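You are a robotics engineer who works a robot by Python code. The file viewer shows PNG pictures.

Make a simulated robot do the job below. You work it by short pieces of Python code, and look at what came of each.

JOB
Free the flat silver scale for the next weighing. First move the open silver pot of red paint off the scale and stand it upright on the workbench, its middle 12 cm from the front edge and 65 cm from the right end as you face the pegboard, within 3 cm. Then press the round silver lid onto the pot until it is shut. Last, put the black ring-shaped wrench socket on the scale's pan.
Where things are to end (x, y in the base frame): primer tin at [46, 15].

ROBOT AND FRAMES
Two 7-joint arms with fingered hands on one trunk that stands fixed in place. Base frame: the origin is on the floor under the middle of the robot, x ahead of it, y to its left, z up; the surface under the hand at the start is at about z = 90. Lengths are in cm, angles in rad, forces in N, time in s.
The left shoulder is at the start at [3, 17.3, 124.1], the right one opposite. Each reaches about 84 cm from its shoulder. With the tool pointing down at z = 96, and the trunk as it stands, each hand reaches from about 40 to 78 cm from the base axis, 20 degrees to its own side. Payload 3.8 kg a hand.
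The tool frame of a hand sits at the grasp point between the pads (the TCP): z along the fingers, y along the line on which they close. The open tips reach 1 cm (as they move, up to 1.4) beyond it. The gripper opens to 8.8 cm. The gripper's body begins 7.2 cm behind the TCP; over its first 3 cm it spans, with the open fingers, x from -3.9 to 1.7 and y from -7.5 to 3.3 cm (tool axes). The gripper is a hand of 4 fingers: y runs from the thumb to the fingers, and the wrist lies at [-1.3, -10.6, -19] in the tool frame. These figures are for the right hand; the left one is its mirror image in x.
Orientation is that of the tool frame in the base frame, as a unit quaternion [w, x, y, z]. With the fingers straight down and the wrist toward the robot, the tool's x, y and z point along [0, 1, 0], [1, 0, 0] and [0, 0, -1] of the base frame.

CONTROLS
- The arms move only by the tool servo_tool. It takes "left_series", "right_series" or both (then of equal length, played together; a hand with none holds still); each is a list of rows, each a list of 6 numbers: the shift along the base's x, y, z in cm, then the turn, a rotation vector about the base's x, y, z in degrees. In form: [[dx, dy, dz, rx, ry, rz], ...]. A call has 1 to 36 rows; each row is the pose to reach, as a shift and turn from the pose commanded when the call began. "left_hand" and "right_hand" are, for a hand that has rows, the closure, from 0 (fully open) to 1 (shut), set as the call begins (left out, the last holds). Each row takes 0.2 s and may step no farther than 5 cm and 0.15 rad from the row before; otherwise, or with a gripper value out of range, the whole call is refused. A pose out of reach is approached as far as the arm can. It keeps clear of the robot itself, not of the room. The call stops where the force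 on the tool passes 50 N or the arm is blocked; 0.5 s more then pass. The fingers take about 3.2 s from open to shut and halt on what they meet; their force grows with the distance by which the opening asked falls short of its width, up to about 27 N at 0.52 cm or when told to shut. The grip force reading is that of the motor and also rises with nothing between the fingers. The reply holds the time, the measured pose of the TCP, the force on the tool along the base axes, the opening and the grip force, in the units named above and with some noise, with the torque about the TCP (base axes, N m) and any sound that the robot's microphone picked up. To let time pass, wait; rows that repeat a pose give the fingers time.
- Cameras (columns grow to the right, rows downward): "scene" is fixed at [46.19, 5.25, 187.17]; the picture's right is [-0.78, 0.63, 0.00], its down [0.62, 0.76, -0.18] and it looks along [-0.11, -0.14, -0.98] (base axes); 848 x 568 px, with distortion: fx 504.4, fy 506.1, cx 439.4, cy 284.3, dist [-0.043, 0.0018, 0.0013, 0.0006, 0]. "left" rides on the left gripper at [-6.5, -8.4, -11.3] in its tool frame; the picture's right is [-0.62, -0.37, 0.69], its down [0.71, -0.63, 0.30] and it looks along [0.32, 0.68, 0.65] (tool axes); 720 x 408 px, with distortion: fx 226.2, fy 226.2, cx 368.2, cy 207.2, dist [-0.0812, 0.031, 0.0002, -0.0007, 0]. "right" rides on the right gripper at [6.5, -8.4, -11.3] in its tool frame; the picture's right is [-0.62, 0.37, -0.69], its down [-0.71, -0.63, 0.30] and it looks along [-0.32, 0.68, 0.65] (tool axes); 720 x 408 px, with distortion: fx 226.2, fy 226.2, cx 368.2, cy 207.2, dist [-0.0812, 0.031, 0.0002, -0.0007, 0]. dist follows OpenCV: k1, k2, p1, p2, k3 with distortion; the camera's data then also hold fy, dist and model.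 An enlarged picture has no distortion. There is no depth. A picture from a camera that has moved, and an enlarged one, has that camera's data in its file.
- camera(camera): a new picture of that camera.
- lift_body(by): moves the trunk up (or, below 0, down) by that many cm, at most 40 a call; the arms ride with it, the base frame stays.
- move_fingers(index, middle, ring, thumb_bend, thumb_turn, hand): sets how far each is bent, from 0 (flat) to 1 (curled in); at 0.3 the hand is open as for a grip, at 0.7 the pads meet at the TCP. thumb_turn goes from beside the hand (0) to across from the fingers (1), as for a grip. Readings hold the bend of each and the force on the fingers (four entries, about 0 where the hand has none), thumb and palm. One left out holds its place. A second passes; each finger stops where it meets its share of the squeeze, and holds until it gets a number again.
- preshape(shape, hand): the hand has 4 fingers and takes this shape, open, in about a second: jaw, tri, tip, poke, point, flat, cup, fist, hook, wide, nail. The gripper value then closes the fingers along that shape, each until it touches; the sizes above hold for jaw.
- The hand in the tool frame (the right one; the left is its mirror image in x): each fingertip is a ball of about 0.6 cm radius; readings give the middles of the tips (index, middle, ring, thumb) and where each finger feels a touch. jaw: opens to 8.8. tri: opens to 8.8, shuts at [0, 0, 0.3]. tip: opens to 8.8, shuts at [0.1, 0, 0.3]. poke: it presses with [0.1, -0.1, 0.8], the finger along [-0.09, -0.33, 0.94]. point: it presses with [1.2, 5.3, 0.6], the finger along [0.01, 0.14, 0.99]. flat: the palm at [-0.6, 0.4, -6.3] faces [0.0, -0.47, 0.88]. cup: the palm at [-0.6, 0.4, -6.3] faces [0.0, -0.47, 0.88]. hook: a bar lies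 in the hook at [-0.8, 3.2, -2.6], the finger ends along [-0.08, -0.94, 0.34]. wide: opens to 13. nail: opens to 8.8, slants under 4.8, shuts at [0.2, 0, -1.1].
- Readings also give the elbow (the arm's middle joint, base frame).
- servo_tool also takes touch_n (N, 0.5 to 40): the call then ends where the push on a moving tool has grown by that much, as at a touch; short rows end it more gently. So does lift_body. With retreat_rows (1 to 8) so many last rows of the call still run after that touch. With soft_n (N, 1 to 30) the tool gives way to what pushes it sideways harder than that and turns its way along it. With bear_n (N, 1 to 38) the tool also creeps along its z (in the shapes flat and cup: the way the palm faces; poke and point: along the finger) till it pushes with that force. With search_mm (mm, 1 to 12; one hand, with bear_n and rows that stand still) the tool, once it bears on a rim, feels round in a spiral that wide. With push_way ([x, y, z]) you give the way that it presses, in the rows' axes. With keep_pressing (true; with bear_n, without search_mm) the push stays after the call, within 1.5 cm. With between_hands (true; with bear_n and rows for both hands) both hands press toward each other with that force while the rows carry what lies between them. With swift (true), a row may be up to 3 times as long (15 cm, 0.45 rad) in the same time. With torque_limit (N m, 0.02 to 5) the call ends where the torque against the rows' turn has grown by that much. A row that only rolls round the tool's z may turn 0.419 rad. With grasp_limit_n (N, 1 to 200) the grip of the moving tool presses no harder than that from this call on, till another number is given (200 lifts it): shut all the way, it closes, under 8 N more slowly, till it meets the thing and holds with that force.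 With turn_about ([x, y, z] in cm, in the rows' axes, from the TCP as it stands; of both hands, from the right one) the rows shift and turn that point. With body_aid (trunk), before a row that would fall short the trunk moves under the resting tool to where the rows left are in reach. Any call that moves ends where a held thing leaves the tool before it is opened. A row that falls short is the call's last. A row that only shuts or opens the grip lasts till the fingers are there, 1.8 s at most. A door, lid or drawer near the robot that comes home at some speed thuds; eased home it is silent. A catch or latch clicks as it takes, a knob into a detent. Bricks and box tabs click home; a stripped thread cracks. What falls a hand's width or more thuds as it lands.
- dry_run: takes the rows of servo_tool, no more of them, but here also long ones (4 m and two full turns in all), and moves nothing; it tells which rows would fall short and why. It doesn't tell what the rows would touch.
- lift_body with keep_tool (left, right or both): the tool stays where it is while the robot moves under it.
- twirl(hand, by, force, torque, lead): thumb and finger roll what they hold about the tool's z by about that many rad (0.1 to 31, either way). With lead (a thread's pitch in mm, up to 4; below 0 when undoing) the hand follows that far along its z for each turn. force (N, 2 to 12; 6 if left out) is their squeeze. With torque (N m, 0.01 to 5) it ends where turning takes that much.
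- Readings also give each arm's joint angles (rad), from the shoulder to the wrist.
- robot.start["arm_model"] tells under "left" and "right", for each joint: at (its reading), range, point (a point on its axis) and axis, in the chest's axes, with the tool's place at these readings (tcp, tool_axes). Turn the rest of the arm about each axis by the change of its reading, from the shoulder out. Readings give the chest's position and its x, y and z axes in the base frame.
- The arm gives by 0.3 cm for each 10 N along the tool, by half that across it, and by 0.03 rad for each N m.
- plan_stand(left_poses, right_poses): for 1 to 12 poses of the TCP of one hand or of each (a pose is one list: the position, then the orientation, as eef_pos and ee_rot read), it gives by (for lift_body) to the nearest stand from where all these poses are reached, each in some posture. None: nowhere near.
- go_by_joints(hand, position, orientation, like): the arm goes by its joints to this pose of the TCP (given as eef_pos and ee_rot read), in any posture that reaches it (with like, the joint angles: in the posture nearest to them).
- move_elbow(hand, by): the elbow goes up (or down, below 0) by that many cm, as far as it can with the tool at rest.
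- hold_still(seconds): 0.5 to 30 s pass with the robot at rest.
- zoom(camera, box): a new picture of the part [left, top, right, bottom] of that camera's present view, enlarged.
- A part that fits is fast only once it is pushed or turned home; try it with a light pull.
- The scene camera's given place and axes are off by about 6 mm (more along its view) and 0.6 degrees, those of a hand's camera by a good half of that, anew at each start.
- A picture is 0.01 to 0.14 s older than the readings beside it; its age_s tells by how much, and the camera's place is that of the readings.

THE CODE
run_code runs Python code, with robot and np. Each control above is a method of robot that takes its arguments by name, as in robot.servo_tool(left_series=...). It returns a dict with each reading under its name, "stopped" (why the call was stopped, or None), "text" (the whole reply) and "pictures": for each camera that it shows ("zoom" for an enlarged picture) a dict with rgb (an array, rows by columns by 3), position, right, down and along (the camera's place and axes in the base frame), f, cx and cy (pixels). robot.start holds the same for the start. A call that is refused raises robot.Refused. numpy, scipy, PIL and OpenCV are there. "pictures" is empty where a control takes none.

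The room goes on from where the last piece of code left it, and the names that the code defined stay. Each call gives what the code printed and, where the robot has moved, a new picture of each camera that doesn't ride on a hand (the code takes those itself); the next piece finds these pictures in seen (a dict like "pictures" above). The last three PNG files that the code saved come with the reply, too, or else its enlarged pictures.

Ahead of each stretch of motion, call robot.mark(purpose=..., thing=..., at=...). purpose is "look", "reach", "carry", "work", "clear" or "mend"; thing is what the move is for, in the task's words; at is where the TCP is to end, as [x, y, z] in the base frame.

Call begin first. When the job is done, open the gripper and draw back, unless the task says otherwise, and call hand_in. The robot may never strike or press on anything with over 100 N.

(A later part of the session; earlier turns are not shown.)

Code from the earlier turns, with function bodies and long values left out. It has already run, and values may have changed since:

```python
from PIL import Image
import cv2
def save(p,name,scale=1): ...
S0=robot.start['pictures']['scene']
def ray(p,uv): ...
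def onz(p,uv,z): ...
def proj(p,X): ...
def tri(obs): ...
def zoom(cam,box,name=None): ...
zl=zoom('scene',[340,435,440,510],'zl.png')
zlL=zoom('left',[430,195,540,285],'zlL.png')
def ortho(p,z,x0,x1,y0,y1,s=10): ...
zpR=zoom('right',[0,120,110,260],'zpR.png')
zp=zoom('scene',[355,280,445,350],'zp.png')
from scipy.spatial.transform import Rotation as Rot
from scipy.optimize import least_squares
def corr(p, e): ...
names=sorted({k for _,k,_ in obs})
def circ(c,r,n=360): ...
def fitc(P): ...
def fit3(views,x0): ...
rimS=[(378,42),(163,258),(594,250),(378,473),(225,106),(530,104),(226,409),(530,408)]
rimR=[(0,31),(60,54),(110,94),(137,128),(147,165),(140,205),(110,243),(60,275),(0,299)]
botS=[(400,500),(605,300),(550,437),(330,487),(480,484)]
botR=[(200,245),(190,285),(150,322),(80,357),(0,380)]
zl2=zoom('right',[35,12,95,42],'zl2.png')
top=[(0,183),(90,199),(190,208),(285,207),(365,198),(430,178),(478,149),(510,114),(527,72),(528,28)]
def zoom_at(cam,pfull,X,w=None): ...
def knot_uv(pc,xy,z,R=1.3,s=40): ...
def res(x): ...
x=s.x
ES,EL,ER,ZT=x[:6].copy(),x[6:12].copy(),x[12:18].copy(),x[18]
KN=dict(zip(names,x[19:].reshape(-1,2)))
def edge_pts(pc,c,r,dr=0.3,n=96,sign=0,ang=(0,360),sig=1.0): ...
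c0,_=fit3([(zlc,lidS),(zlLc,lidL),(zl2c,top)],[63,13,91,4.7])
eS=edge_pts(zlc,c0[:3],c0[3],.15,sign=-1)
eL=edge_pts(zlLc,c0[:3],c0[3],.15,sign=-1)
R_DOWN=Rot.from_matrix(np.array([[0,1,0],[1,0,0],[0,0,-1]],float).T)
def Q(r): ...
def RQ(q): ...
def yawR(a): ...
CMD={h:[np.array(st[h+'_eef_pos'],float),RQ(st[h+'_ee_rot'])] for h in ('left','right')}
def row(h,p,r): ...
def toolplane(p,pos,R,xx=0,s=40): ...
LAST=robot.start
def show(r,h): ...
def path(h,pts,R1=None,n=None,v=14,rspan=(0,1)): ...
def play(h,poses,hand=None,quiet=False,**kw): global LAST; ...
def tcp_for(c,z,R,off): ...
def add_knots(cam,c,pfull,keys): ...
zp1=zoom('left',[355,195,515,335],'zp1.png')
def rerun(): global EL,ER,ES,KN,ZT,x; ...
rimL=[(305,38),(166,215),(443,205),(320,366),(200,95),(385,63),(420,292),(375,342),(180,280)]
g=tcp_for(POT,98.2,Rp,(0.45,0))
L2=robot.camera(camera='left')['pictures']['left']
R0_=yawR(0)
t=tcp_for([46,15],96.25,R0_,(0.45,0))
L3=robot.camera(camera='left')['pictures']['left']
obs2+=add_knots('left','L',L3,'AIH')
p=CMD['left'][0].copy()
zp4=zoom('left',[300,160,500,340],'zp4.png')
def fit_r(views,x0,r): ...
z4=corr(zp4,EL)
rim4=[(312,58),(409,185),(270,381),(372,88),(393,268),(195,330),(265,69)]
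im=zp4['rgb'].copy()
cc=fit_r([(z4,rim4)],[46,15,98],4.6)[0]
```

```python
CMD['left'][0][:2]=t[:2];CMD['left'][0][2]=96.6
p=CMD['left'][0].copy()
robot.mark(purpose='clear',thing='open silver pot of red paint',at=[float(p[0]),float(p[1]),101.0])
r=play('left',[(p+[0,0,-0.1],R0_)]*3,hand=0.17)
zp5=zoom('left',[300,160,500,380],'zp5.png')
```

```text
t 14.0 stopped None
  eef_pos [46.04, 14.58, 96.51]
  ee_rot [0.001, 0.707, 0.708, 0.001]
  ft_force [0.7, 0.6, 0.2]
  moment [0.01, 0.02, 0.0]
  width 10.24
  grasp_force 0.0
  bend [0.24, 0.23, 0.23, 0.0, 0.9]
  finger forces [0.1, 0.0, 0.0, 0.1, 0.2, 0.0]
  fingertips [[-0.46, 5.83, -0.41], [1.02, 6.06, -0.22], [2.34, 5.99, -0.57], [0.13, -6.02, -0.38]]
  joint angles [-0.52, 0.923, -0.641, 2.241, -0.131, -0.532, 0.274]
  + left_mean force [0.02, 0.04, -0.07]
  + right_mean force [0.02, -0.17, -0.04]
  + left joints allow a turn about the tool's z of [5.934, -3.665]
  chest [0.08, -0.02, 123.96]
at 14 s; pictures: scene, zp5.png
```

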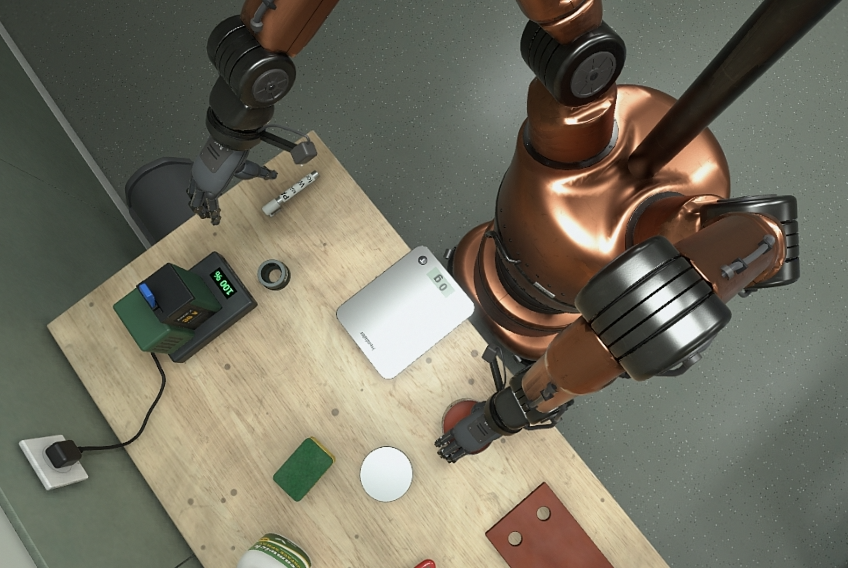

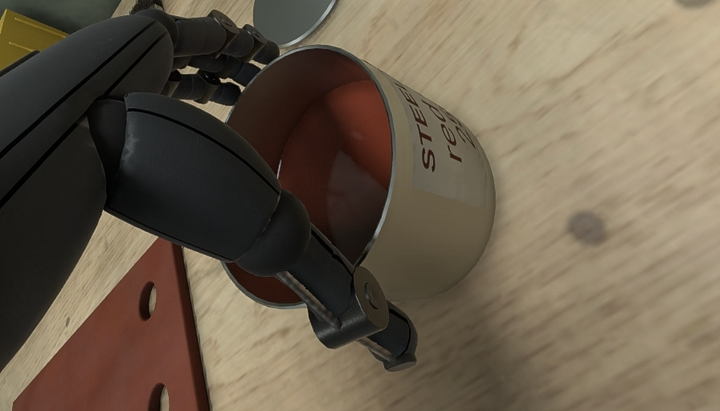

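```python
zp5b=zoom('left',[335,180,445,335])
cl=fit3([(corr(zl,ES),eS),(corr(zlL,EL),eL),(corr(zl2,ER),top*5)],c0)[0];print(cl)
LID=cl[:2]
Rl=Rot.from_euler('y',-1.0,degrees=True)*R_DOWN
gl=tcp_for(LID,92.2,Rl,(0.55,0))
p=CMD['left'][0].copy()
ps=path('left',[p+[0,0,2.5],p+[0,0,5.5],[gl[0]-5,gl[1]+.5,102.5],[gl[0],gl[1],99],gl],Rl,n=15)
print(np.array([a for a,_ in ps]))
robot.mark(purpose='reach',thing='round silver lid',at=[float(gl[0]),float(gl[1]),91.0])
r=play('left',ps)
L5=robot.camera(camera='left')['pictures']['left'];save(L5,'L5.png',2)
zl7=zoom('left',[310,185,500,350],'zl7.png')
```

```text
[62.92 12.78 91.07  4.69]
[[ 46.    14.55  96.86]
 [ 46.    14.55  97.89]
 [ 46.    14.55  99.48]
 [ 46.55  14.47 101.3 ]
 [ 48.82  14.12 101.97]
 [ 51.43  13.72 102.22]
 [ 54.21  13.3  102.27]
 [ 57.02  12.9  102.01]
 [ 59.68  12.56 101.19]
 [ 61.59  12.36  99.42]
 [ 62.44  12.27  97.19]
 [ 62.77  12.24  95.17]
 [ 62.89  12.23  93.59]
 [ 62.92  12.23  92.56]
 [ 62.92  12.23  92.2 ]]
t 17.4 stopped None
  eef_pos [62.87, 12.33, 92.23]
  ee_rot [0.008, 0.707, 0.707, 0.004]
  ft_force [0.0, -0.2, 0.7]
  moment [0.0, -0.02, 0.0]
  width 10.82
  grasp_force 0.1
  bend [0.24, 0.23, 0.22, 0.0, 1.0]
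  finger forces [0.0, 0.1, 0.0, 0.1, 0.0, 0.0]
  fingertips [[-0.48, 5.89, -0.25], [1.02, 6.06, -0.22], [2.34, 5.99, -0.57], [0.05, -6.05, -0.41]]
  joint angles [-0.293, 1.21, -0.476, 1.473, -0.138, -0.122, 0.279]
  + left joints allow a turn about the tool's z of [1.571, -1.571]
  chest [0.08, -0.01, 123.96]
at 17 s; pictures: scene, L5.png, zl7.png
```

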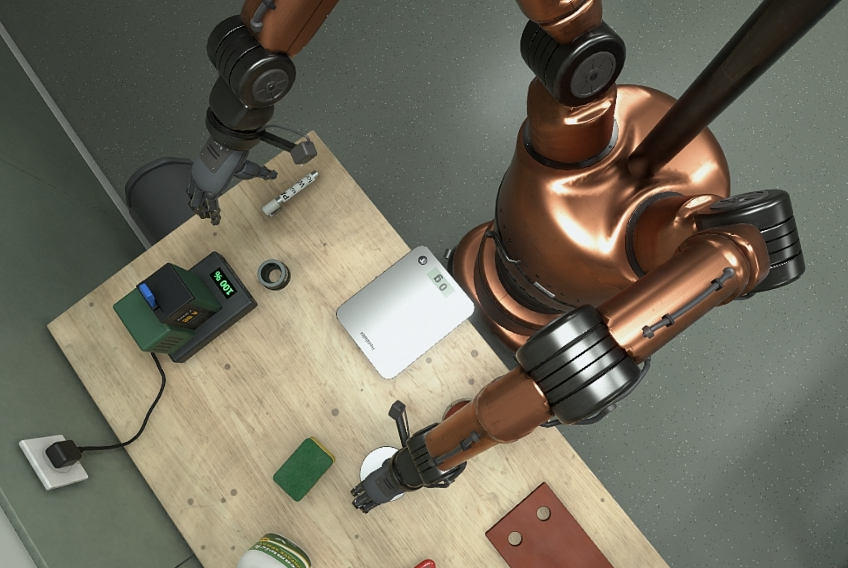

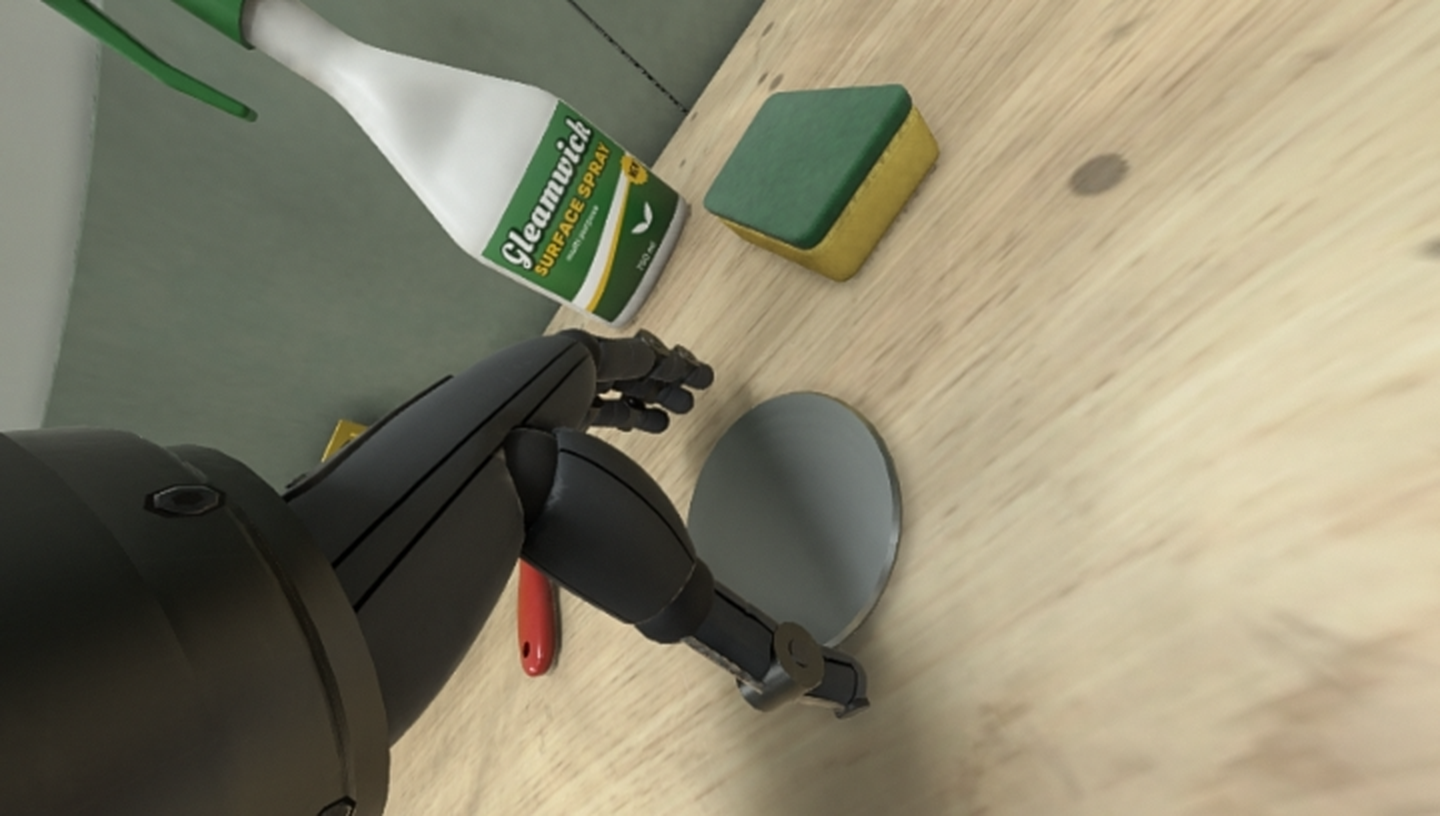

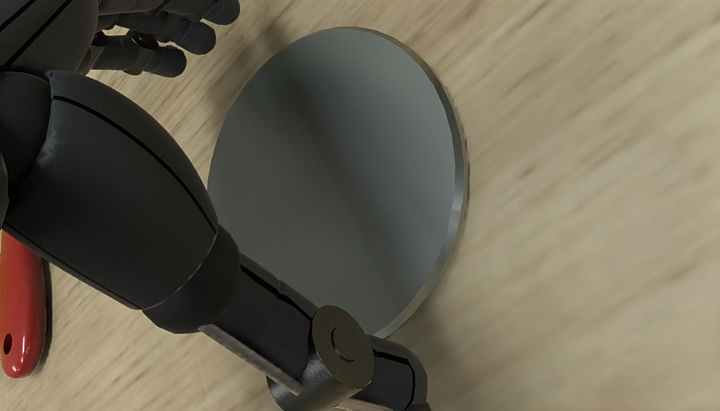

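```python
obs2+=add_knots('left','L',L5,'AC')
z7=corr(zl7,EL)
lid7=[(345,28),(455,170),(420,68),(430,272),(380,331),(209,180),(240,92),(290,45)]
f7=fit_r([(z7,lid7)],[63,13,91],4.7);print(f7, fitc([onz(z7,uv,ZT+.48) for uv in lid7]))
if np.linalg.norm(f7[0][:2]-LID)<0.3:
    p=CMD['left'][0].copy()
    r=play('left',[(p+[0,0,-d],Rl) for d in (0.4,0.75,1.0,1.2,1.35,1.5,1.65,1.8,1.95,2.1)],touch_n=3)
    zl8=zoom('left',[310,165,500,370],'zl8.png')
```

```text
L A 1.4 [-0.09  0.22]
L C 1.11 [-0.1   0.24]
(array([62.86, 12.96, 90.93]), 0.030403038016802206) (array([62.76, 12.88,  4.64]), 0.029946015106598996)
t 19.9 stopped None
  eef_pos [62.92, 12.31, 90.27]
  ee_rot [0.009, 0.706, 0.708, 0.006]
  ft_force [-1.1, 0.6, 2.6]
  moment [0.05, -0.03, 0.04]
  width 10.83
  grasp_force 0.0
  bend [0.24, 0.23, 0.22, 0.0, 1.0]
  finger forces [0.0, 1.7, 0.1, 0.1, 1.1, 0.0]
  fingertips [[-0.48, 5.89, -0.25], [0.89, 5.94, -0.25], [2.34, 5.99, -0.57], [0.01, -5.98, -0.47]]
  joint angles [-0.274, 1.262, -0.475, 1.436, -0.131, -0.143, 0.281]
  + left_touch [None, [0.91, 6.27, 0.3], None, [-0.03, -5.96, 0.11]]
  + left joints allow a turn about the tool's z of [1.396, -1.571]
  chest [0.04, -0.02, 123.96]
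at 20 s; pictures: scene, kn.png, zl8.png
```

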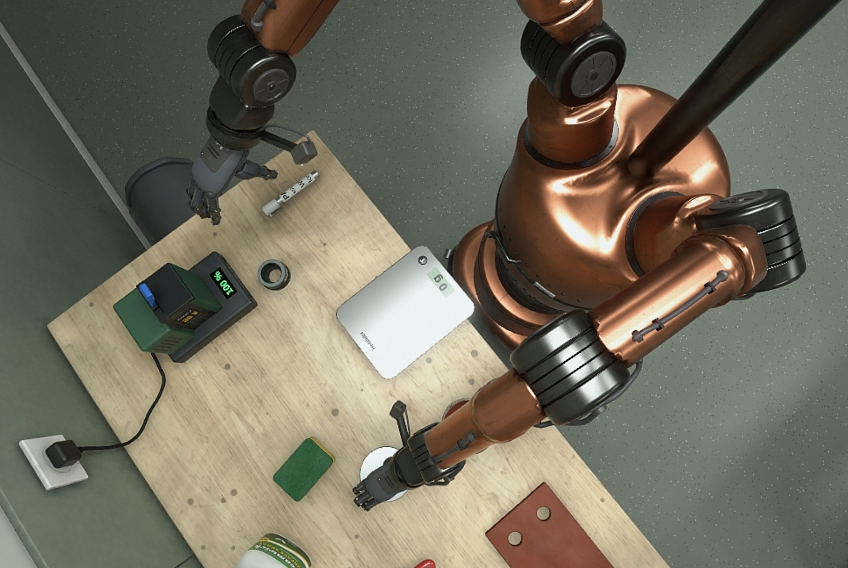

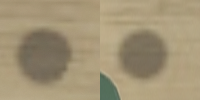

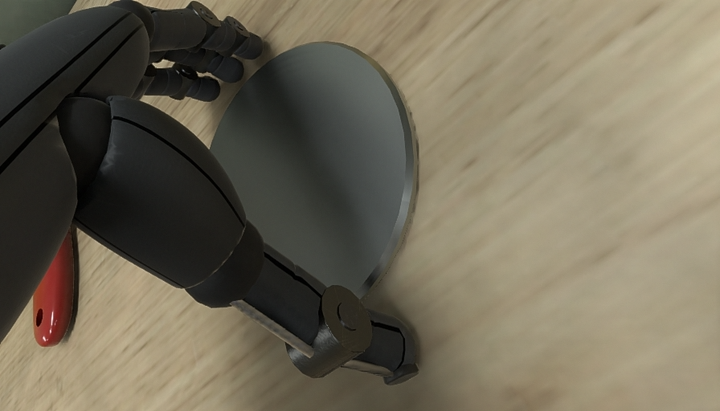

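```python
p=CMD['left'][0].copy()
r=play('left',[(p,Rl)]*8,hand=1,grasp_limit_n=7,bear_n=2.5)
zl9=zoom('left',[310,165,500,370],'zl9.png')
zf=zoom('left',[310,170,400,230],'zf.png')
zt=zoom('left',[380,295,460,355],'zt.png')
```

```text
t 26.0 stopped None
  eef_pos [63.0, 12.27, 91.26]
  ee_rot [0.008, 0.706, 0.708, 0.004]
  ft_force [2.2, -0.3, 5.2]
  moment [-0.02, 0.14, 0.02]
  width 5.83
  grasp_force 5.8
  bend [0.61, 0.45, 0.49, 0.35, 0.98]
  finger forces [5.4, 0.0, 0.0, 0.1, 3.5, 0.0]
  fingertips [[-0.46, 1.59, 0.36], [0.86, 3.34, 0.34], [2.25, 2.92, -0.05], [0.06, -4.8, 0.21]]
  joint angles [-0.281, 1.236, -0.473, 1.449, -0.134, -0.126, 0.278]
  + left_mean force [0.73, -0.18, 4.06]
  + left_touch [[-0.27, 1.65, 0.85], None, None, [0.0, -4.8, 0.65]]
  + right_mean force [-0.09, 0.02, -0.02]
  + left joints allow a turn about the tool's z of [1.396, -1.571]
  chest [0.04, -0.03, 123.96]
at 26 s; pictures: scene, zl9.png, zf.png, zt.png
```

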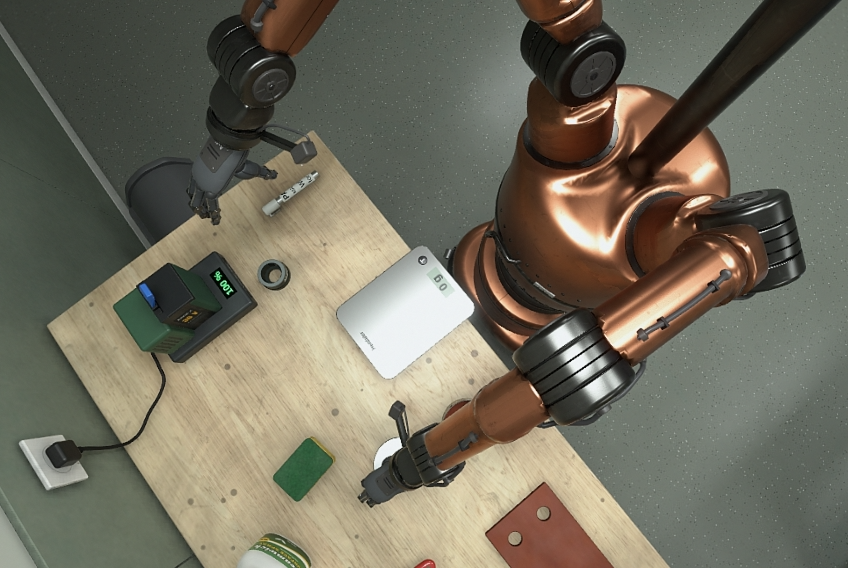

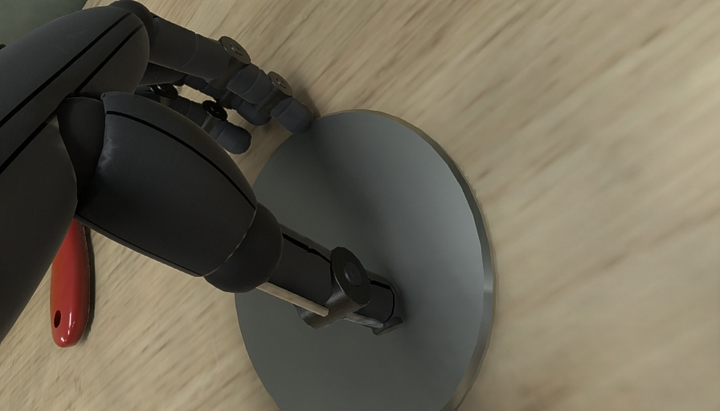

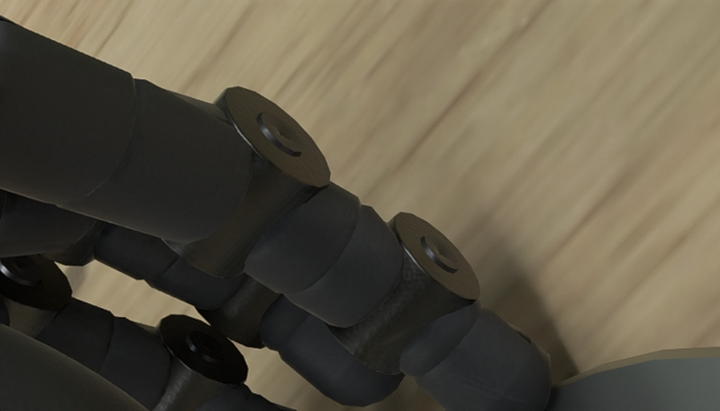

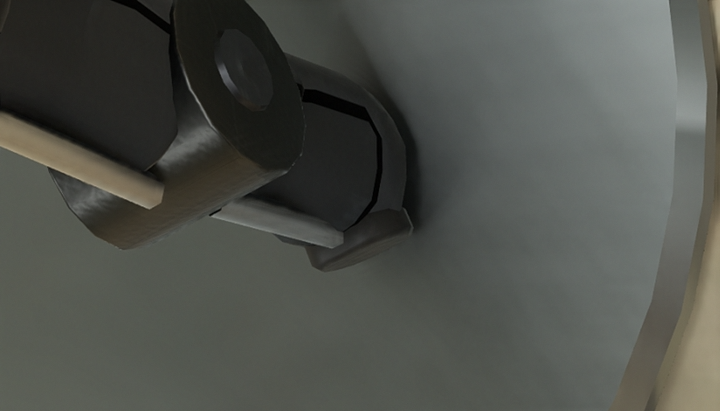

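```python
z8=corr(zl8,EL);z9=corr(zl9,EL)
lid9=[(355,111),(483,280),(455,180),(410,130),(470,360),(445,405),(236,300),(262,170),(300,128),(255,372)]
f9=fit_r([(z9,lid9)],[60,13,91],4.7);print(f9, fitc([onz(z9,uv,90.93) for uv in lid9]))
LID=f9[0][:2]
gl=tcp_for(LID,91.7,Rl,(0.55,0))
p=CMD['left'][0].copy()
robot.mark(purpose='mend',thing='round silver lid',at=[float(gl[0]),float(gl[1]),90.6])
ps=[(p+[0,0,.5],Rl),(p+[0,0,.8],Rl)]+[(p+[0,0,.8]+(gl-p-[0,0,.8])*a,Rl) for a in (.1,.3,.55,.8,.95,1)]
r=play('left',ps,hand=0.22,grasp_limit_n=200)
zl10=zoom('left',[310,165,500,370],'zl10.png')
zf=zoom('left',[310,170,400,230],'zf.png')
zt=zoom('left',[380,305,460,365],'zt.png')
```

```text
(array([60.02, 13.22, 91.19]), 0.03500958574666238) (array([60.15, 13.38,  4.8 ]), 0.03544379996045144)
t 28.0 stopped None
  eef_pos [59.98, 12.61, 91.35]
  ee_rot [0.008, 0.706, 0.708, 0.004]
  ft_force [-0.2, 0.8, 0.0]
  moment [0.02, 0.02, 0.02]
  width 9.84
  grasp_force 0.0
  bend [0.26, 0.26, 0.25, 0.11, 0.98]
  finger forces [0.0, 0.1, 0.0, 0.0, 0.0, 0.0]
  fingertips [[-0.59, 5.63, -0.09], [1.03, 5.76, 0.05], [2.3, 5.73, -0.43], [0.05, -5.65, -0.17]]
  joint angles [-0.319, 1.185, -0.499, 1.611, -0.119, -0.229, 0.272]
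  + left joints allow a turn about the tool's z of [1.745, -1.92]
  chest [0.08, -0.03, 123.96]
at 28 s; pictures: scene, zl10.png, zf.png, zt.png
```

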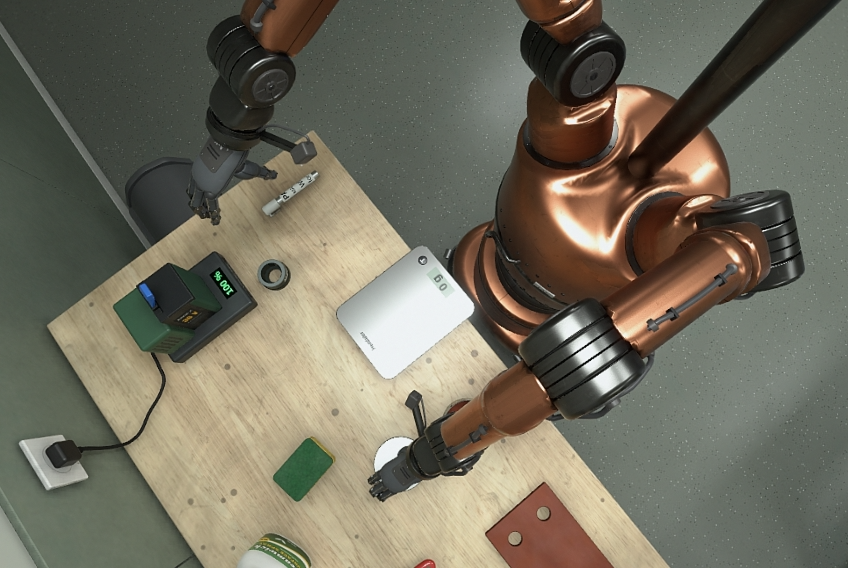

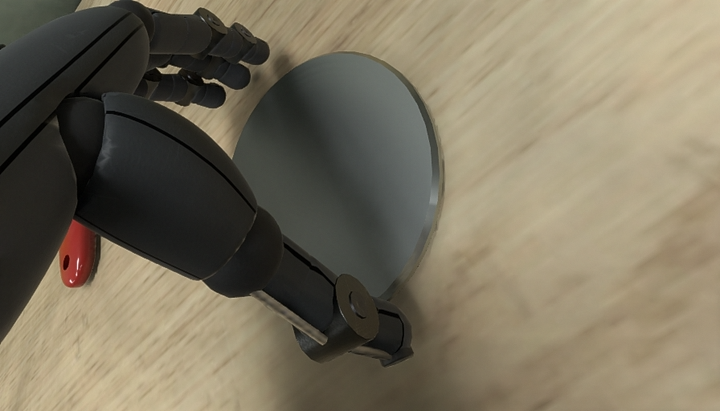

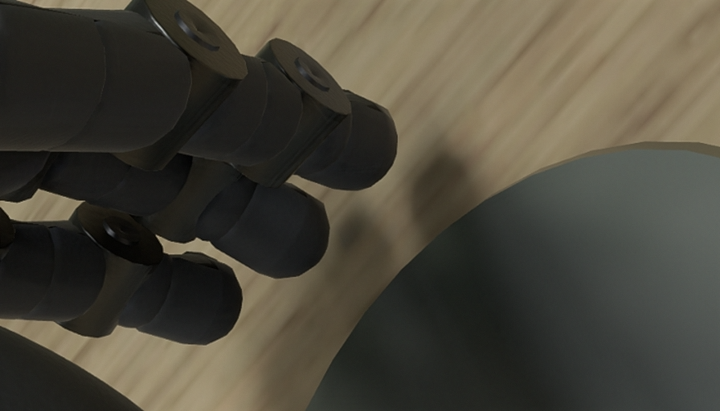

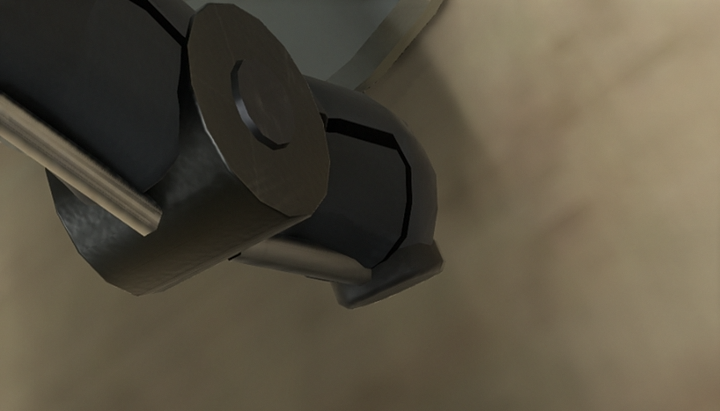

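```python
CMD['left'][0][2]=91.33
rr=robot.camera(camera='left');L6=rr['pictures']['left']
Tp=np.array(LAST['left_eef_pos']);TR=RQ(LAST['left_ee_rot'])
print('cam in tool',TR.inv().apply(zf['position']-Tp), [TR.inv().apply(zf[k]).round(4).tolist() for k in ('right','down','along')])
tips=np.array([[-0.52,5.66,-0.17],[0.96,5.73,-0.05],[2.3,5.73,-0.41],[0.03,-5.66,-0.2]])
TW=TR.apply(tips)+Tp
tipobs=[(zf,TW[0],(351,143)),(zf,TW[1],(283,232)),(zf,TW[2],(196,298)),(zt,TW[3],(348,190))]
for E in (np.zeros(6),EL):
    print([proj(corr(z,E),X)[0].round(0).tolist() for z,X,uv in tipobs])
ims=[]
for z,idx in ((zf,(0,1,2)),(zt,(3,))):
    im=(255*(z['rgb']/255.)**.6).astype(np.uint8).copy()
    for E,col in ((np.zeros(6),(255,0,0)),(EL,(0,255,0))):
        pc=corr(z,E)
        for i in idx:
            d=TW[i]-pc['position'];d/=np.linalg.norm(d);a=np.cross(d,[0,0,1]);a/=np.linalg.norm(a);b=np.cross(d,a)
            for t_ in np.linspace(0,6.28,60):
                uv=proj(pc,TW[i]+.6*(a*np.cos(t_)+b*np.sin(t_)))[0];cv2.circle(im,(int(uv[0]),int(uv[1])),1,col,-1)
    ims.append(im)
Image.fromarray(np.vstack(ims)).save('ov.png')
```

```text
cam in tool [ -6.53  -8.59 -11.27] [[-0.6198, -0.3681, 0.6931], [0.7148, -0.6292, 0.3052], [0.3236, 0.6846, 0.6532]]
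[[347.0, 151.0], [282.0, 237.0], [200.0, 303.0], [337.0, 155.0]]
[[375.0, 158.0], [309.0, 243.0], [226.0, 308.0], [370.0, 166.0]]
at 28 s; pictures: ov.png
```

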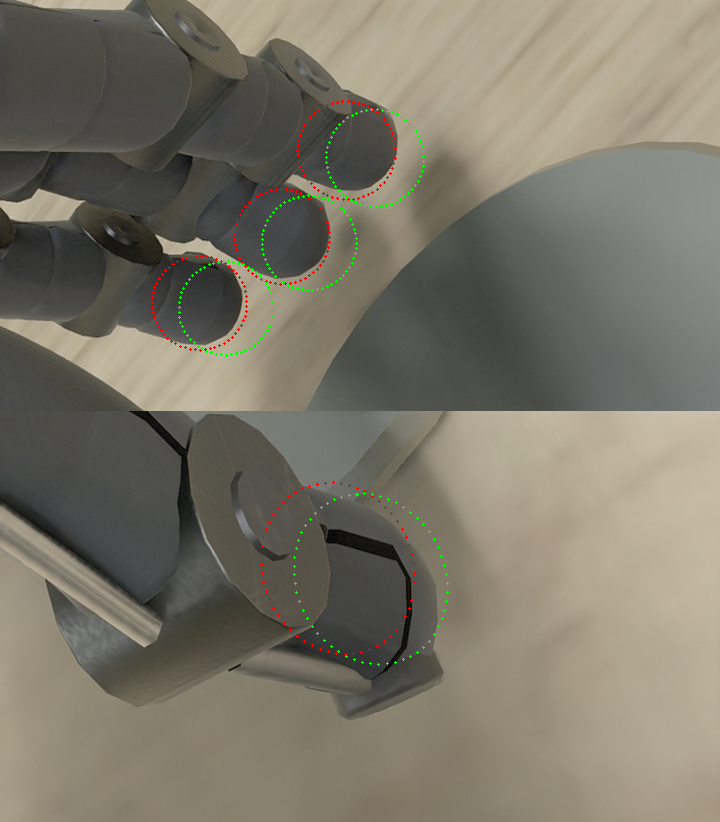

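```python
tipobs[3]=(zt,TW[3],(362,182))
def rerun(pn=.08,rn=.1):
    global x,ES,EL,ER,ZT,KN
    keys=[];gid=[]
    for c,k,z,uv in obs2:
        j=[i for i,(cc,pp) in enumerate(keys) if cc==c and np.linalg.norm(pp-z['position'])<0.5]
        if not j: keys.append((c,z['position']));j=[len(keys)-1]
        gid.append(j[0])
    n0=19+2*len(names)
    def f(x):
        E=dict(S=x[0:6],L=x[6:12],R=x[12:18]);zt=x[18];pts=x[19:n0].reshape(-1,2);N=x[n0:].reshape(-1,6)
        r=[]
        for (c,k,z,uv),j in zip(obs2,gid): r+=list((onz(corr(z,E[c]+N[j]),uv+.5,zt)[:2]-pts[names.index(k)])/0.015)
        r+=list(E['S']/[.35,.35,.6,.35,.35,.35])+list(E['L']/.22)+list(E['R']/.22)+[(zt-90.05)/.08]+list((N/[pn,pn,pn,rn,rn,rn]).ravel())
        c1=onz(corr(S0,E['S']),(314,130.5),zt)
        r+=[(c1[0]-34)/.5,(c1[1]+50)/.5]
        for z,X,uv in tipobs:
            pc=corr(z,E['L']);dep=(X-pc['position'])@pc['along']
            r+=list((proj(pc,X)[0]-uv)/pc['f']*dep/.07)
        return np.array(r)
    s=least_squares(f,np.r_[x[:n0],np.zeros(6*len(keys))]);x=s.x
    sd=np.sqrt(np.diag(np.linalg.inv(s.jac.T@s.jac)))
    print(x[:6],x[6:12],x[12:18],x[18],s.cost,len(s.fun)); print('sd',sd[:21]);print('tip res',s.fun[-8:]*.07);print(x[n0:].reshape(-1,6))
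    ES,EL,ER,ZT=x[:6]+x[n0:n0+6],x[6:12].copy(),x[12:18].copy(),x[18]
    KN=dict(zip(names,x[19:n0].reshape(-1,2)))
EL_old=EL.copy()
rerun()
def refine(pc,c,r,ang,sign=0,dr=.12):
    for _ in range(2):
        e=edge_pts(pc,c,r,dr,n=80,sign=sign,ang=ang);c,sdv=fit_r([(pc,e)],c,r)
    return c,sdv,e
lid10=[(345,53),(431,165),(405,90),(415,247),(385,292),(233,155),(260,103),(300,68)]
for nm,z,pts in (('7',zl7,lid7),('9',zl9,lid9),('10',zl10,lid10)):
    pc=corr(z,EL);f=fit_r([(pc,pts)],[60,13,91],4.72);print(nm,f,fitc([onz(pc,uv,ZT+.48) for uv in pts]),refine(pc,f[0],4.72,(190,400))[:2])
print(TW)
```

```text
[ 0.33 -0.17  0.86  0.25  0.48 -0.27] [-0.09  0.    0.29 -0.08  0.03 -0.48] [-0.23  0.12  0.7  -0.05  0.08  0.1 ] 90.07203012028121 22.856212184062496 153
sd [0.21 0.2  0.19 0.13 0.15 0.13 0.04 0.04 0.08 0.09 0.07 0.09 0.12 0.1
 0.11 0.11 0.11 0.11 0.06 0.08 0.06]
tip res [ 0.02  0.04  0.04  0.01  0.07  0.02 -0.1  -0.05]
[[ 0.03 -0.01  0.02  0.02  0.08 -0.01]
 [-0.04  0.02 -0.03  0.02 -0.05 -0.05]
 [-0.03  0.02  0.09 -0.01  0.02  0.02]
 [-0.    0.04 -0.09 -0.02 -0.05 -0.05]
 [ 0.01 -0.02 -0.02  0.02  0.01 -0.  ]
 [-0.03  0.07  0.06 -0.05 -0.01 -0.02]
 [ 0.02 -0.14  0.02  0.04  0.06  0.02]]
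7 (array([62.98, 13.04, 90.43]), 0.030173029236739823) (array([62.9 , 12.97,  4.67]), 0.029775784172075083) (array([62.99, 13.01, 90.45]), 0.033909539621197436)
9 (array([60.13, 13.3 , 90.69]), 0.035102432575093136) (array([60.2 , 13.38,  4.78]), 0.03521584376380868) (array([60.14, 13.25, 90.71]), 0.039465551769099425)
10 (array([59.96, 13.22, 90.47]), 0.05329546820856764) (array([59.91, 13.17,  4.69]), 0.052694131280242994) (array([60.  , 13.11, 90.52]), 0.030623905253234853)
[[65.64 12.11 91.62]
 [65.71 13.59 91.49]
 [65.7  14.93 91.84]
 [54.32 12.62 91.45]]
at 28 s; pictures: none, as the robot has not moved
```

```python
p=CMD['left'][0].copy();p[2]=90.56;p[0]-=0.02
r=play('left',path('left',[p],n=3)+[(p,Rl)])
if np.max(r['left_finger forces'])<4:
    r=play('left',[(p,Rl)]*2,hand=0.33,grasp_limit_n=5)
zl11=zoom('left',[310,165,500,370],'zl11.png')
zf2=zoom('left',[310,170,400,230],'zf.png')
zt2=zoom('left',[380,305,460,365],'zt.png')
```

```text
t 29.2 stopped None
  eef_pos [59.83, 12.64, 90.59]
  ee_rot [0.008, 0.706, 0.708, 0.004]
  ft_force [-0.6, -0.6, -0.1]
  moment [0.0, 0.02, 0.02]
  width 9.84
  grasp_force 0.0
  bend [0.26, 0.26, 0.25, 0.11, 0.98]
  finger forces [0.1, 0.1, 0.1, 0.1, 0.0, 0.1]
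  fingertips [[-0.59, 5.63, -0.09], [1.03, 5.76, 0.05], [2.3, 5.73, -0.43], [0.05, -5.65, -0.17]]
  joint angles [-0.312, 1.206, -0.497, 1.6, -0.115, -0.237, 0.272]
  + left joints allow a turn about the tool's z of [1.745, -1.745]
  chest [0.08, -0.02, 123.96]
t 30.3 stopped None
  eef_pos [59.92, 12.62, 90.8]
  ee_rot [0.009, 0.707, 0.707, 0.006]
  ft_force [0.3, 0.2, 3.5]
  moment [0.0, 0.01, -0.02]
  width 8.87
  grasp_force 4.4
  bend [0.3, 0.29, 0.32, 0.25, 0.97]
  finger forces [3.1, 1.8, 0.7, 0.0, 5.1, 0.0]
  fingertips [[-0.51, 4.98, 0.14], [1.0, 5.21, 0.32], [2.24, 4.79, 0.06], [-0.02, -5.25, 0.08]]
  joint angles [-0.316, 1.204, -0.499, 1.602, -0.115, -0.239, 0.272]
  + left_mean force [0.22, 0.3, 1.41]
  + left_touch [[-0.36, 4.6, 0.36], [0.9, 4.87, 0.41], [2.22, 4.61, 0.32], [0.05, -4.77, 0.22]]
  + right_mean force [-0.13, 0.1, 0.25]
  + left joints allow a turn about the tool's z of [1.745, -1.745]
  chest [0.05, -0.03, 123.96]
at 30 s; pictures: scene, zl11.png, zf.png, zt.png
```

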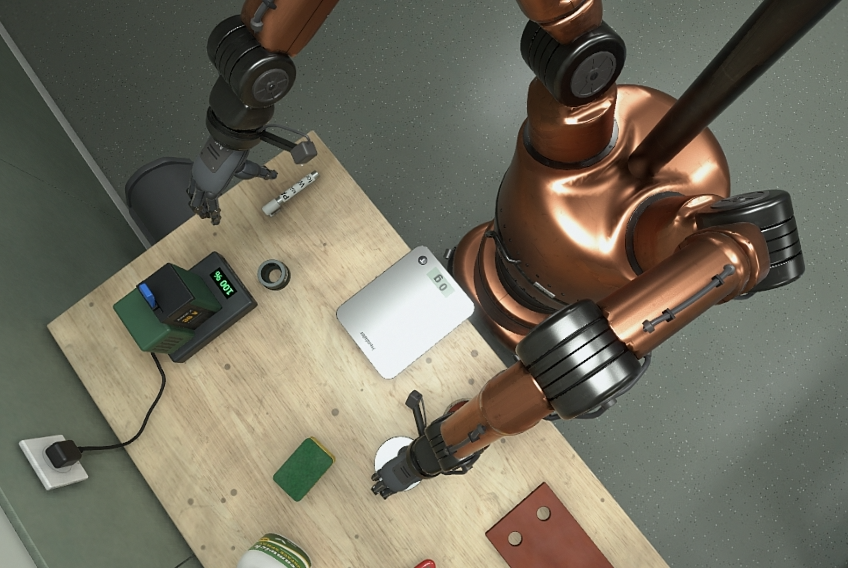

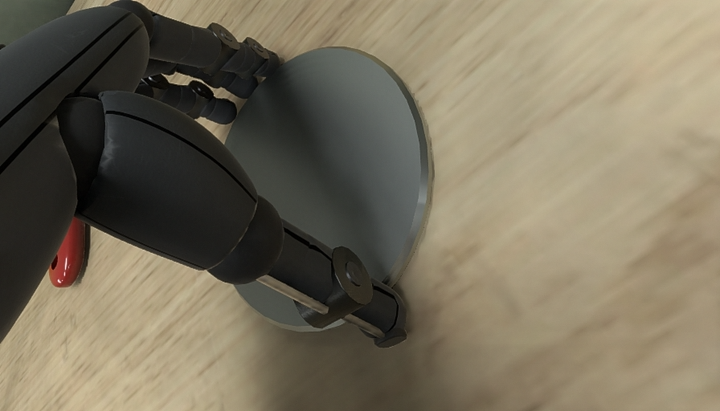

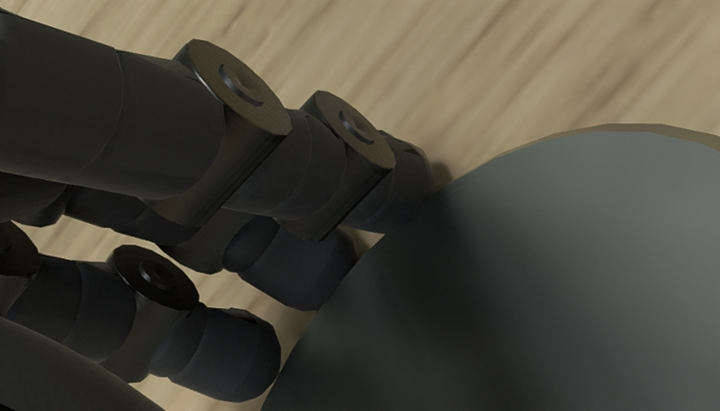

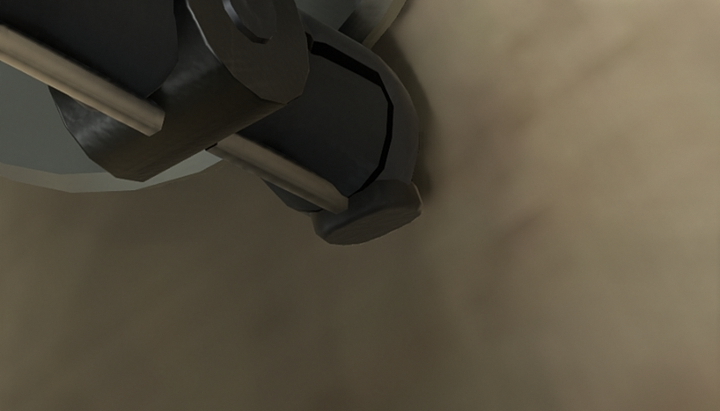

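```python
pc=corr(zp4,EL);f=fit_r([(pc,rim4)],[46,15,98],4.6);print(f)
pc=corr(zp5,EL);rim5=[(315,45),(392,165),(275,307),(360,65),(380,230),(226,268),(240,100),(275,58)]
f=fit_r([(pc,rim5)],[46,15,98],4.6);print(f)
POT2=f[0]
tl=tcp_for(POT2[:2],99.5,Rl,(0.55,0))
robot.mark(purpose='carry',thing='round silver lid',at=[float(tl[0]),float(tl[1]),98.0])
p=CMD['left'][0].copy()
r=play('left',[(p+[0,0,d],Rl) for d in (0.25,0.7,1.3,2.0)])
zl12=zoom('left',[310,165,500,370],'zl12.png')
if not r['stopped'] and r['left_finger forces'][4]>2.5 and r['left_width']>8.5:
    p=CMD['left'][0].copy()
    ps=path('left',[p+[0,0,4],[p[0]-.5,p[1],101.3],[tl[0]+3,tl[1],101.0],tl],Rl,n=14);print(np.array([a for a,_ in ps]))
    r=play('left',ps)
    zl13=zoom('left',[310,165,500,370],'zl13.png')
```

```text
(array([46.03, 15.28, 97.62]), 0.03530969322415491)
(array([46.11, 15.26, 97.52]), 0.07876270246861297)
t 31.4 stopped stopped in row 4 (left hand): the held thing left the tool; the commanded pose is now the measured one
  eef_pos [59.84, 12.68, 92.61]
  ee_rot [0.007, 0.706, 0.708, 0.004]
  ft_force [0.9, -0.2, 0.2]
  moment [0.01, 0.01, 0.0]
  width 8.28
  grasp_force 0.1
  bend [0.31, 0.31, 0.3, 0.33, 0.98]
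  finger forces [0.1, 0.0, 0.0, 0.0, 0.0, 0.0]
  fingertips [[-0.53, 4.82, 0.35], [0.94, 4.95, 0.36], [2.36, 5.08, 0.1], [-0.01, -4.87, 0.19]]
  joint angles [-0.33, 1.154, -0.501, 1.628, -0.12, -0.213, 0.267]
  + left joints allow a turn about the tool's z of [1.745, -1.92]
  + stopped in row 4 (left hand) the held thing left the tool; the commanded pose is now the measured one
  chest [0.06, -0.02, 123.96]
at 31 s; pictures: scene, zl12.png
```

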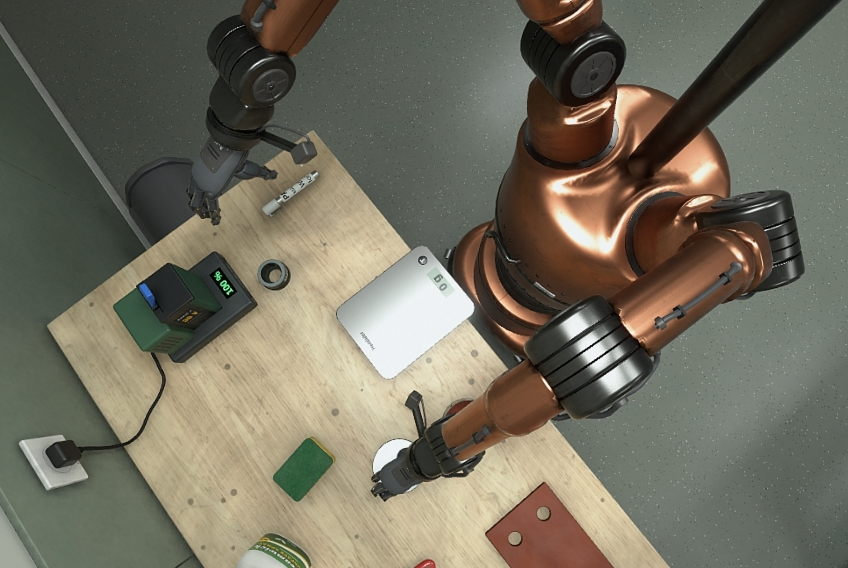

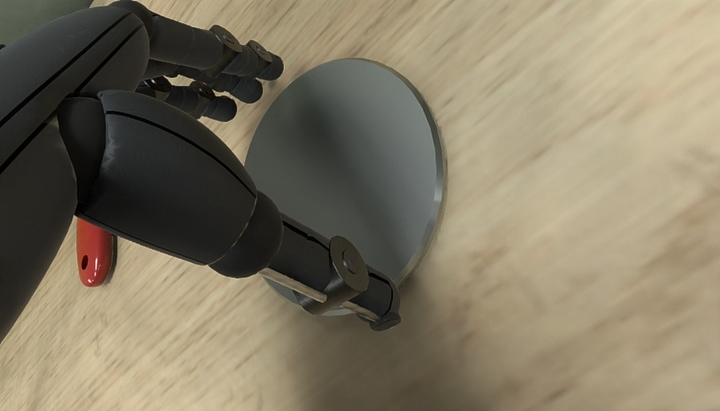

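```python
lid12=[(355,59),(436,170),(410,95),(420,247),(245,160),(270,105),(310,72),(330,311)]
pc=corr(zl12,EL);f=fit_r([(pc,lid12)],[60,13,91],4.72);print(f,fitc([onz(pc,uv,ZT+.48) for uv in lid12]),refine(pc,f[0],4.72,(190,400))[:2])
lid11=[(337,48),(420,165),(395,85),(405,245),(224,150),(250,97),(290,62),(310,325)]
pc=corr(zl11,EL);print('in grip',fit_r([(pc,lid11)],[60,13,91],4.72))
robot.mark(purpose='mend',thing='round silver lid',at=[float(f[0][0]),float(f[0][1]-.45),90.5])
r=robot.move_fingers(index=0.25,middle=0.16,ring=0.25,thumb_bend=0.28,hand='left');LAST=r;show(r,'left')
zl13=zoom('left',[310,165,500,370],'zl13.png')
```

```text
(array([60.39, 13.43, 90.68]), 0.05653351640069638) (array([60.46, 13.51,  4.76]), 0.055811608646208204) (array([60.46, 13.39, 90.61]), 0.03476910665995835)
in grip (array([59.98, 13.27, 90.4 ]), 0.035975349530807554)
t 32.7 stopped None
  eef_pos [59.86, 12.67, 92.59]
  ee_rot [0.007, 0.706, 0.708, 0.004]
  ft_force [-0.4, 0.7, 0.5]
  moment [0.01, -0.02, 0.0]
  width 8.83
  grasp_force 0.0
  bend [0.28, 0.22, 0.25, 0.25, 0.97]
  finger forces [0.0, 0.0, 0.0, 0.0, 0.0, 0.0]
  fingertips [[-0.64, 5.13, 0.26], [0.9, 6.15, -0.01], [2.43, 5.6, -0.16], [-0.01, -5.2, 0.07]]
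  joint angles [-0.33, 1.155, -0.501, 1.627, -0.12, -0.213, 0.267]
  + left_mean force [-0.29, -0.07, -0.06]
  + right_mean force [-0.1, -0.12, -0.1]
  chest [0.08, -0.02, 123.96]
at 33 s; pictures: scene, zl13.png
```

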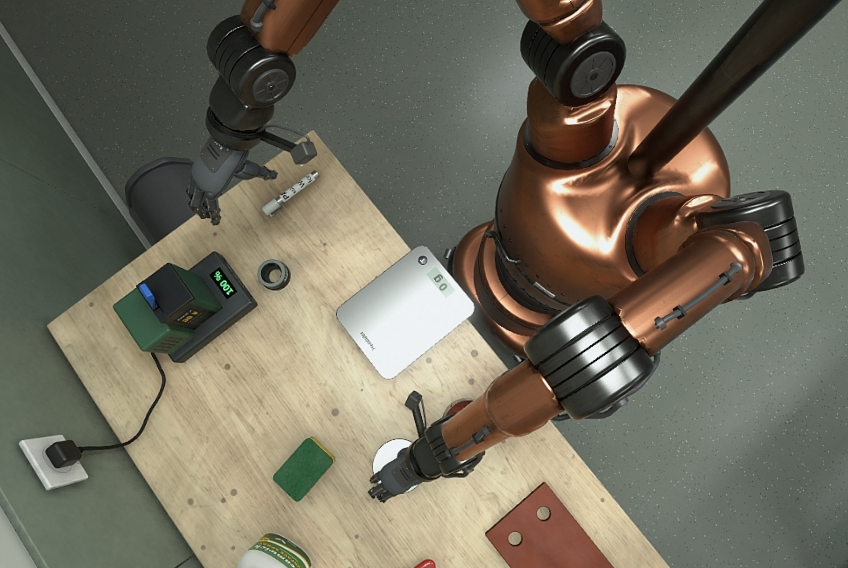

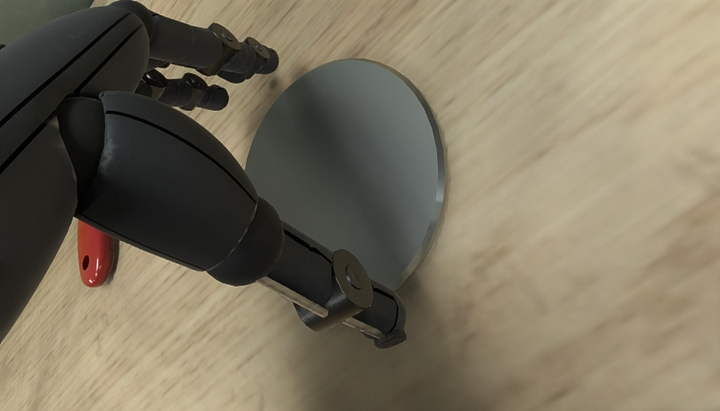

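```python
rr=robot.camera(camera='left');print(rr['text'][:1500])
print(robot.dry_run(left_series=[[0,0,0,0,0,0]])['text'])
zf3=zoom('left',[310,170,400,230],'zf.png')
```

```text
taken
every row is in reach
left fingertips at the last pose, as now bent (base frame): [[65.0, 12.1, 92.5], [66.0, 13.6, 92.8], [65.4, 15.1, 92.9], [54.7, 12.7, 92.5]]
at 33 s; pictures: scene, zf.png
```

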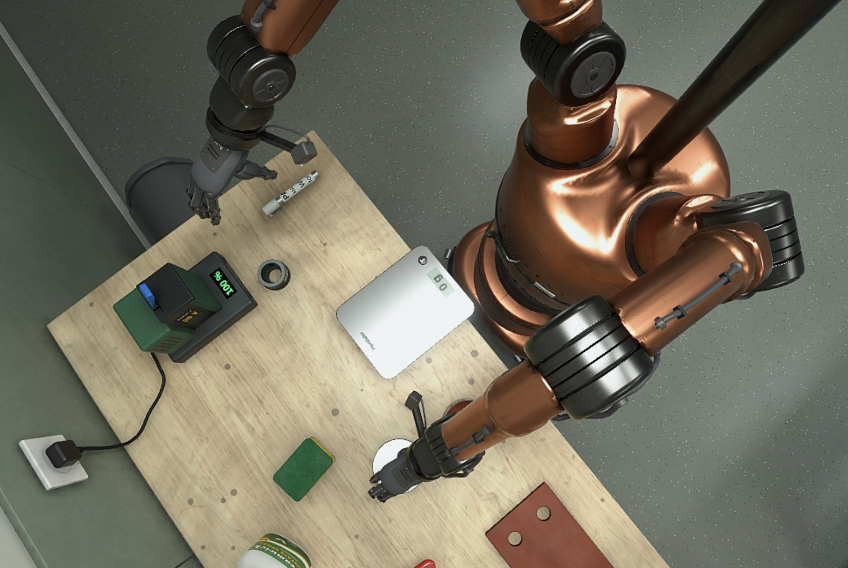

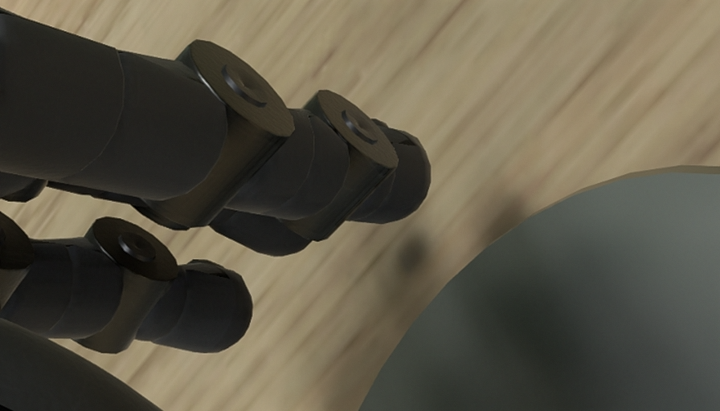

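```python
r=robot.move_fingers(index=0.19,middle=0.05,ring=0.235,hand='left');LAST=r;show(r,'left')
tp=np.array(r['left_fingertips'])
CMD['left']=[np.array([59.85,12.67,92.6]),RQ([0.007,0.706,0.708,0.004])]
Rg=Rot.from_euler('x',-1.5,degrees=True)*R_DOWN
if tp[0,1]-tp[3,1]>10.95 and tp[2,1]-tp[3,1]>10.7:
    p=np.array([60.05,12.9,90.75])
    r=play('left',path('left',[p+[0,0,1],p],Rg,n=5))
zl14=zoom('left',[310,165,500,370],'zl14.png')
zf4=zoom('left',[310,170,400,230],'zf.png')
zt4=zoom('left',[380,305,460,365],'zt.png')
```

```text
t 34.0 stopped None
  eef_pos [59.86, 12.67, 92.59]
  ee_rot [0.007, 0.706, 0.708, 0.004]
  ft_force [0.2, 0.0, 0.6]
  moment [0.0, -0.01, 0.0]
  width 8.45
  grasp_force 0.1
  bend [0.31, 0.15, 0.23, 0.35, 0.98]
  finger forces [0.1, 0.1, 0.0, 0.0, 0.1, 0.0]
  fingertips [[-0.6, 4.94, 0.2], [0.92, 7.19, -0.46], [2.46, 5.82, -0.26], [0.05, -5.09, 0.07]]
  joint angles [-0.33, 1.155, -0.501, 1.627, -0.12, -0.213, 0.267]
  + left_mean force [0.12, 0.12, -0.29]
  + right_mean force [-0.21, -0.13, 0.1]
  chest [0.08, -0.02, 123.96]
at 34 s; pictures: scene, zl14.png, zf.png, zt.png
```

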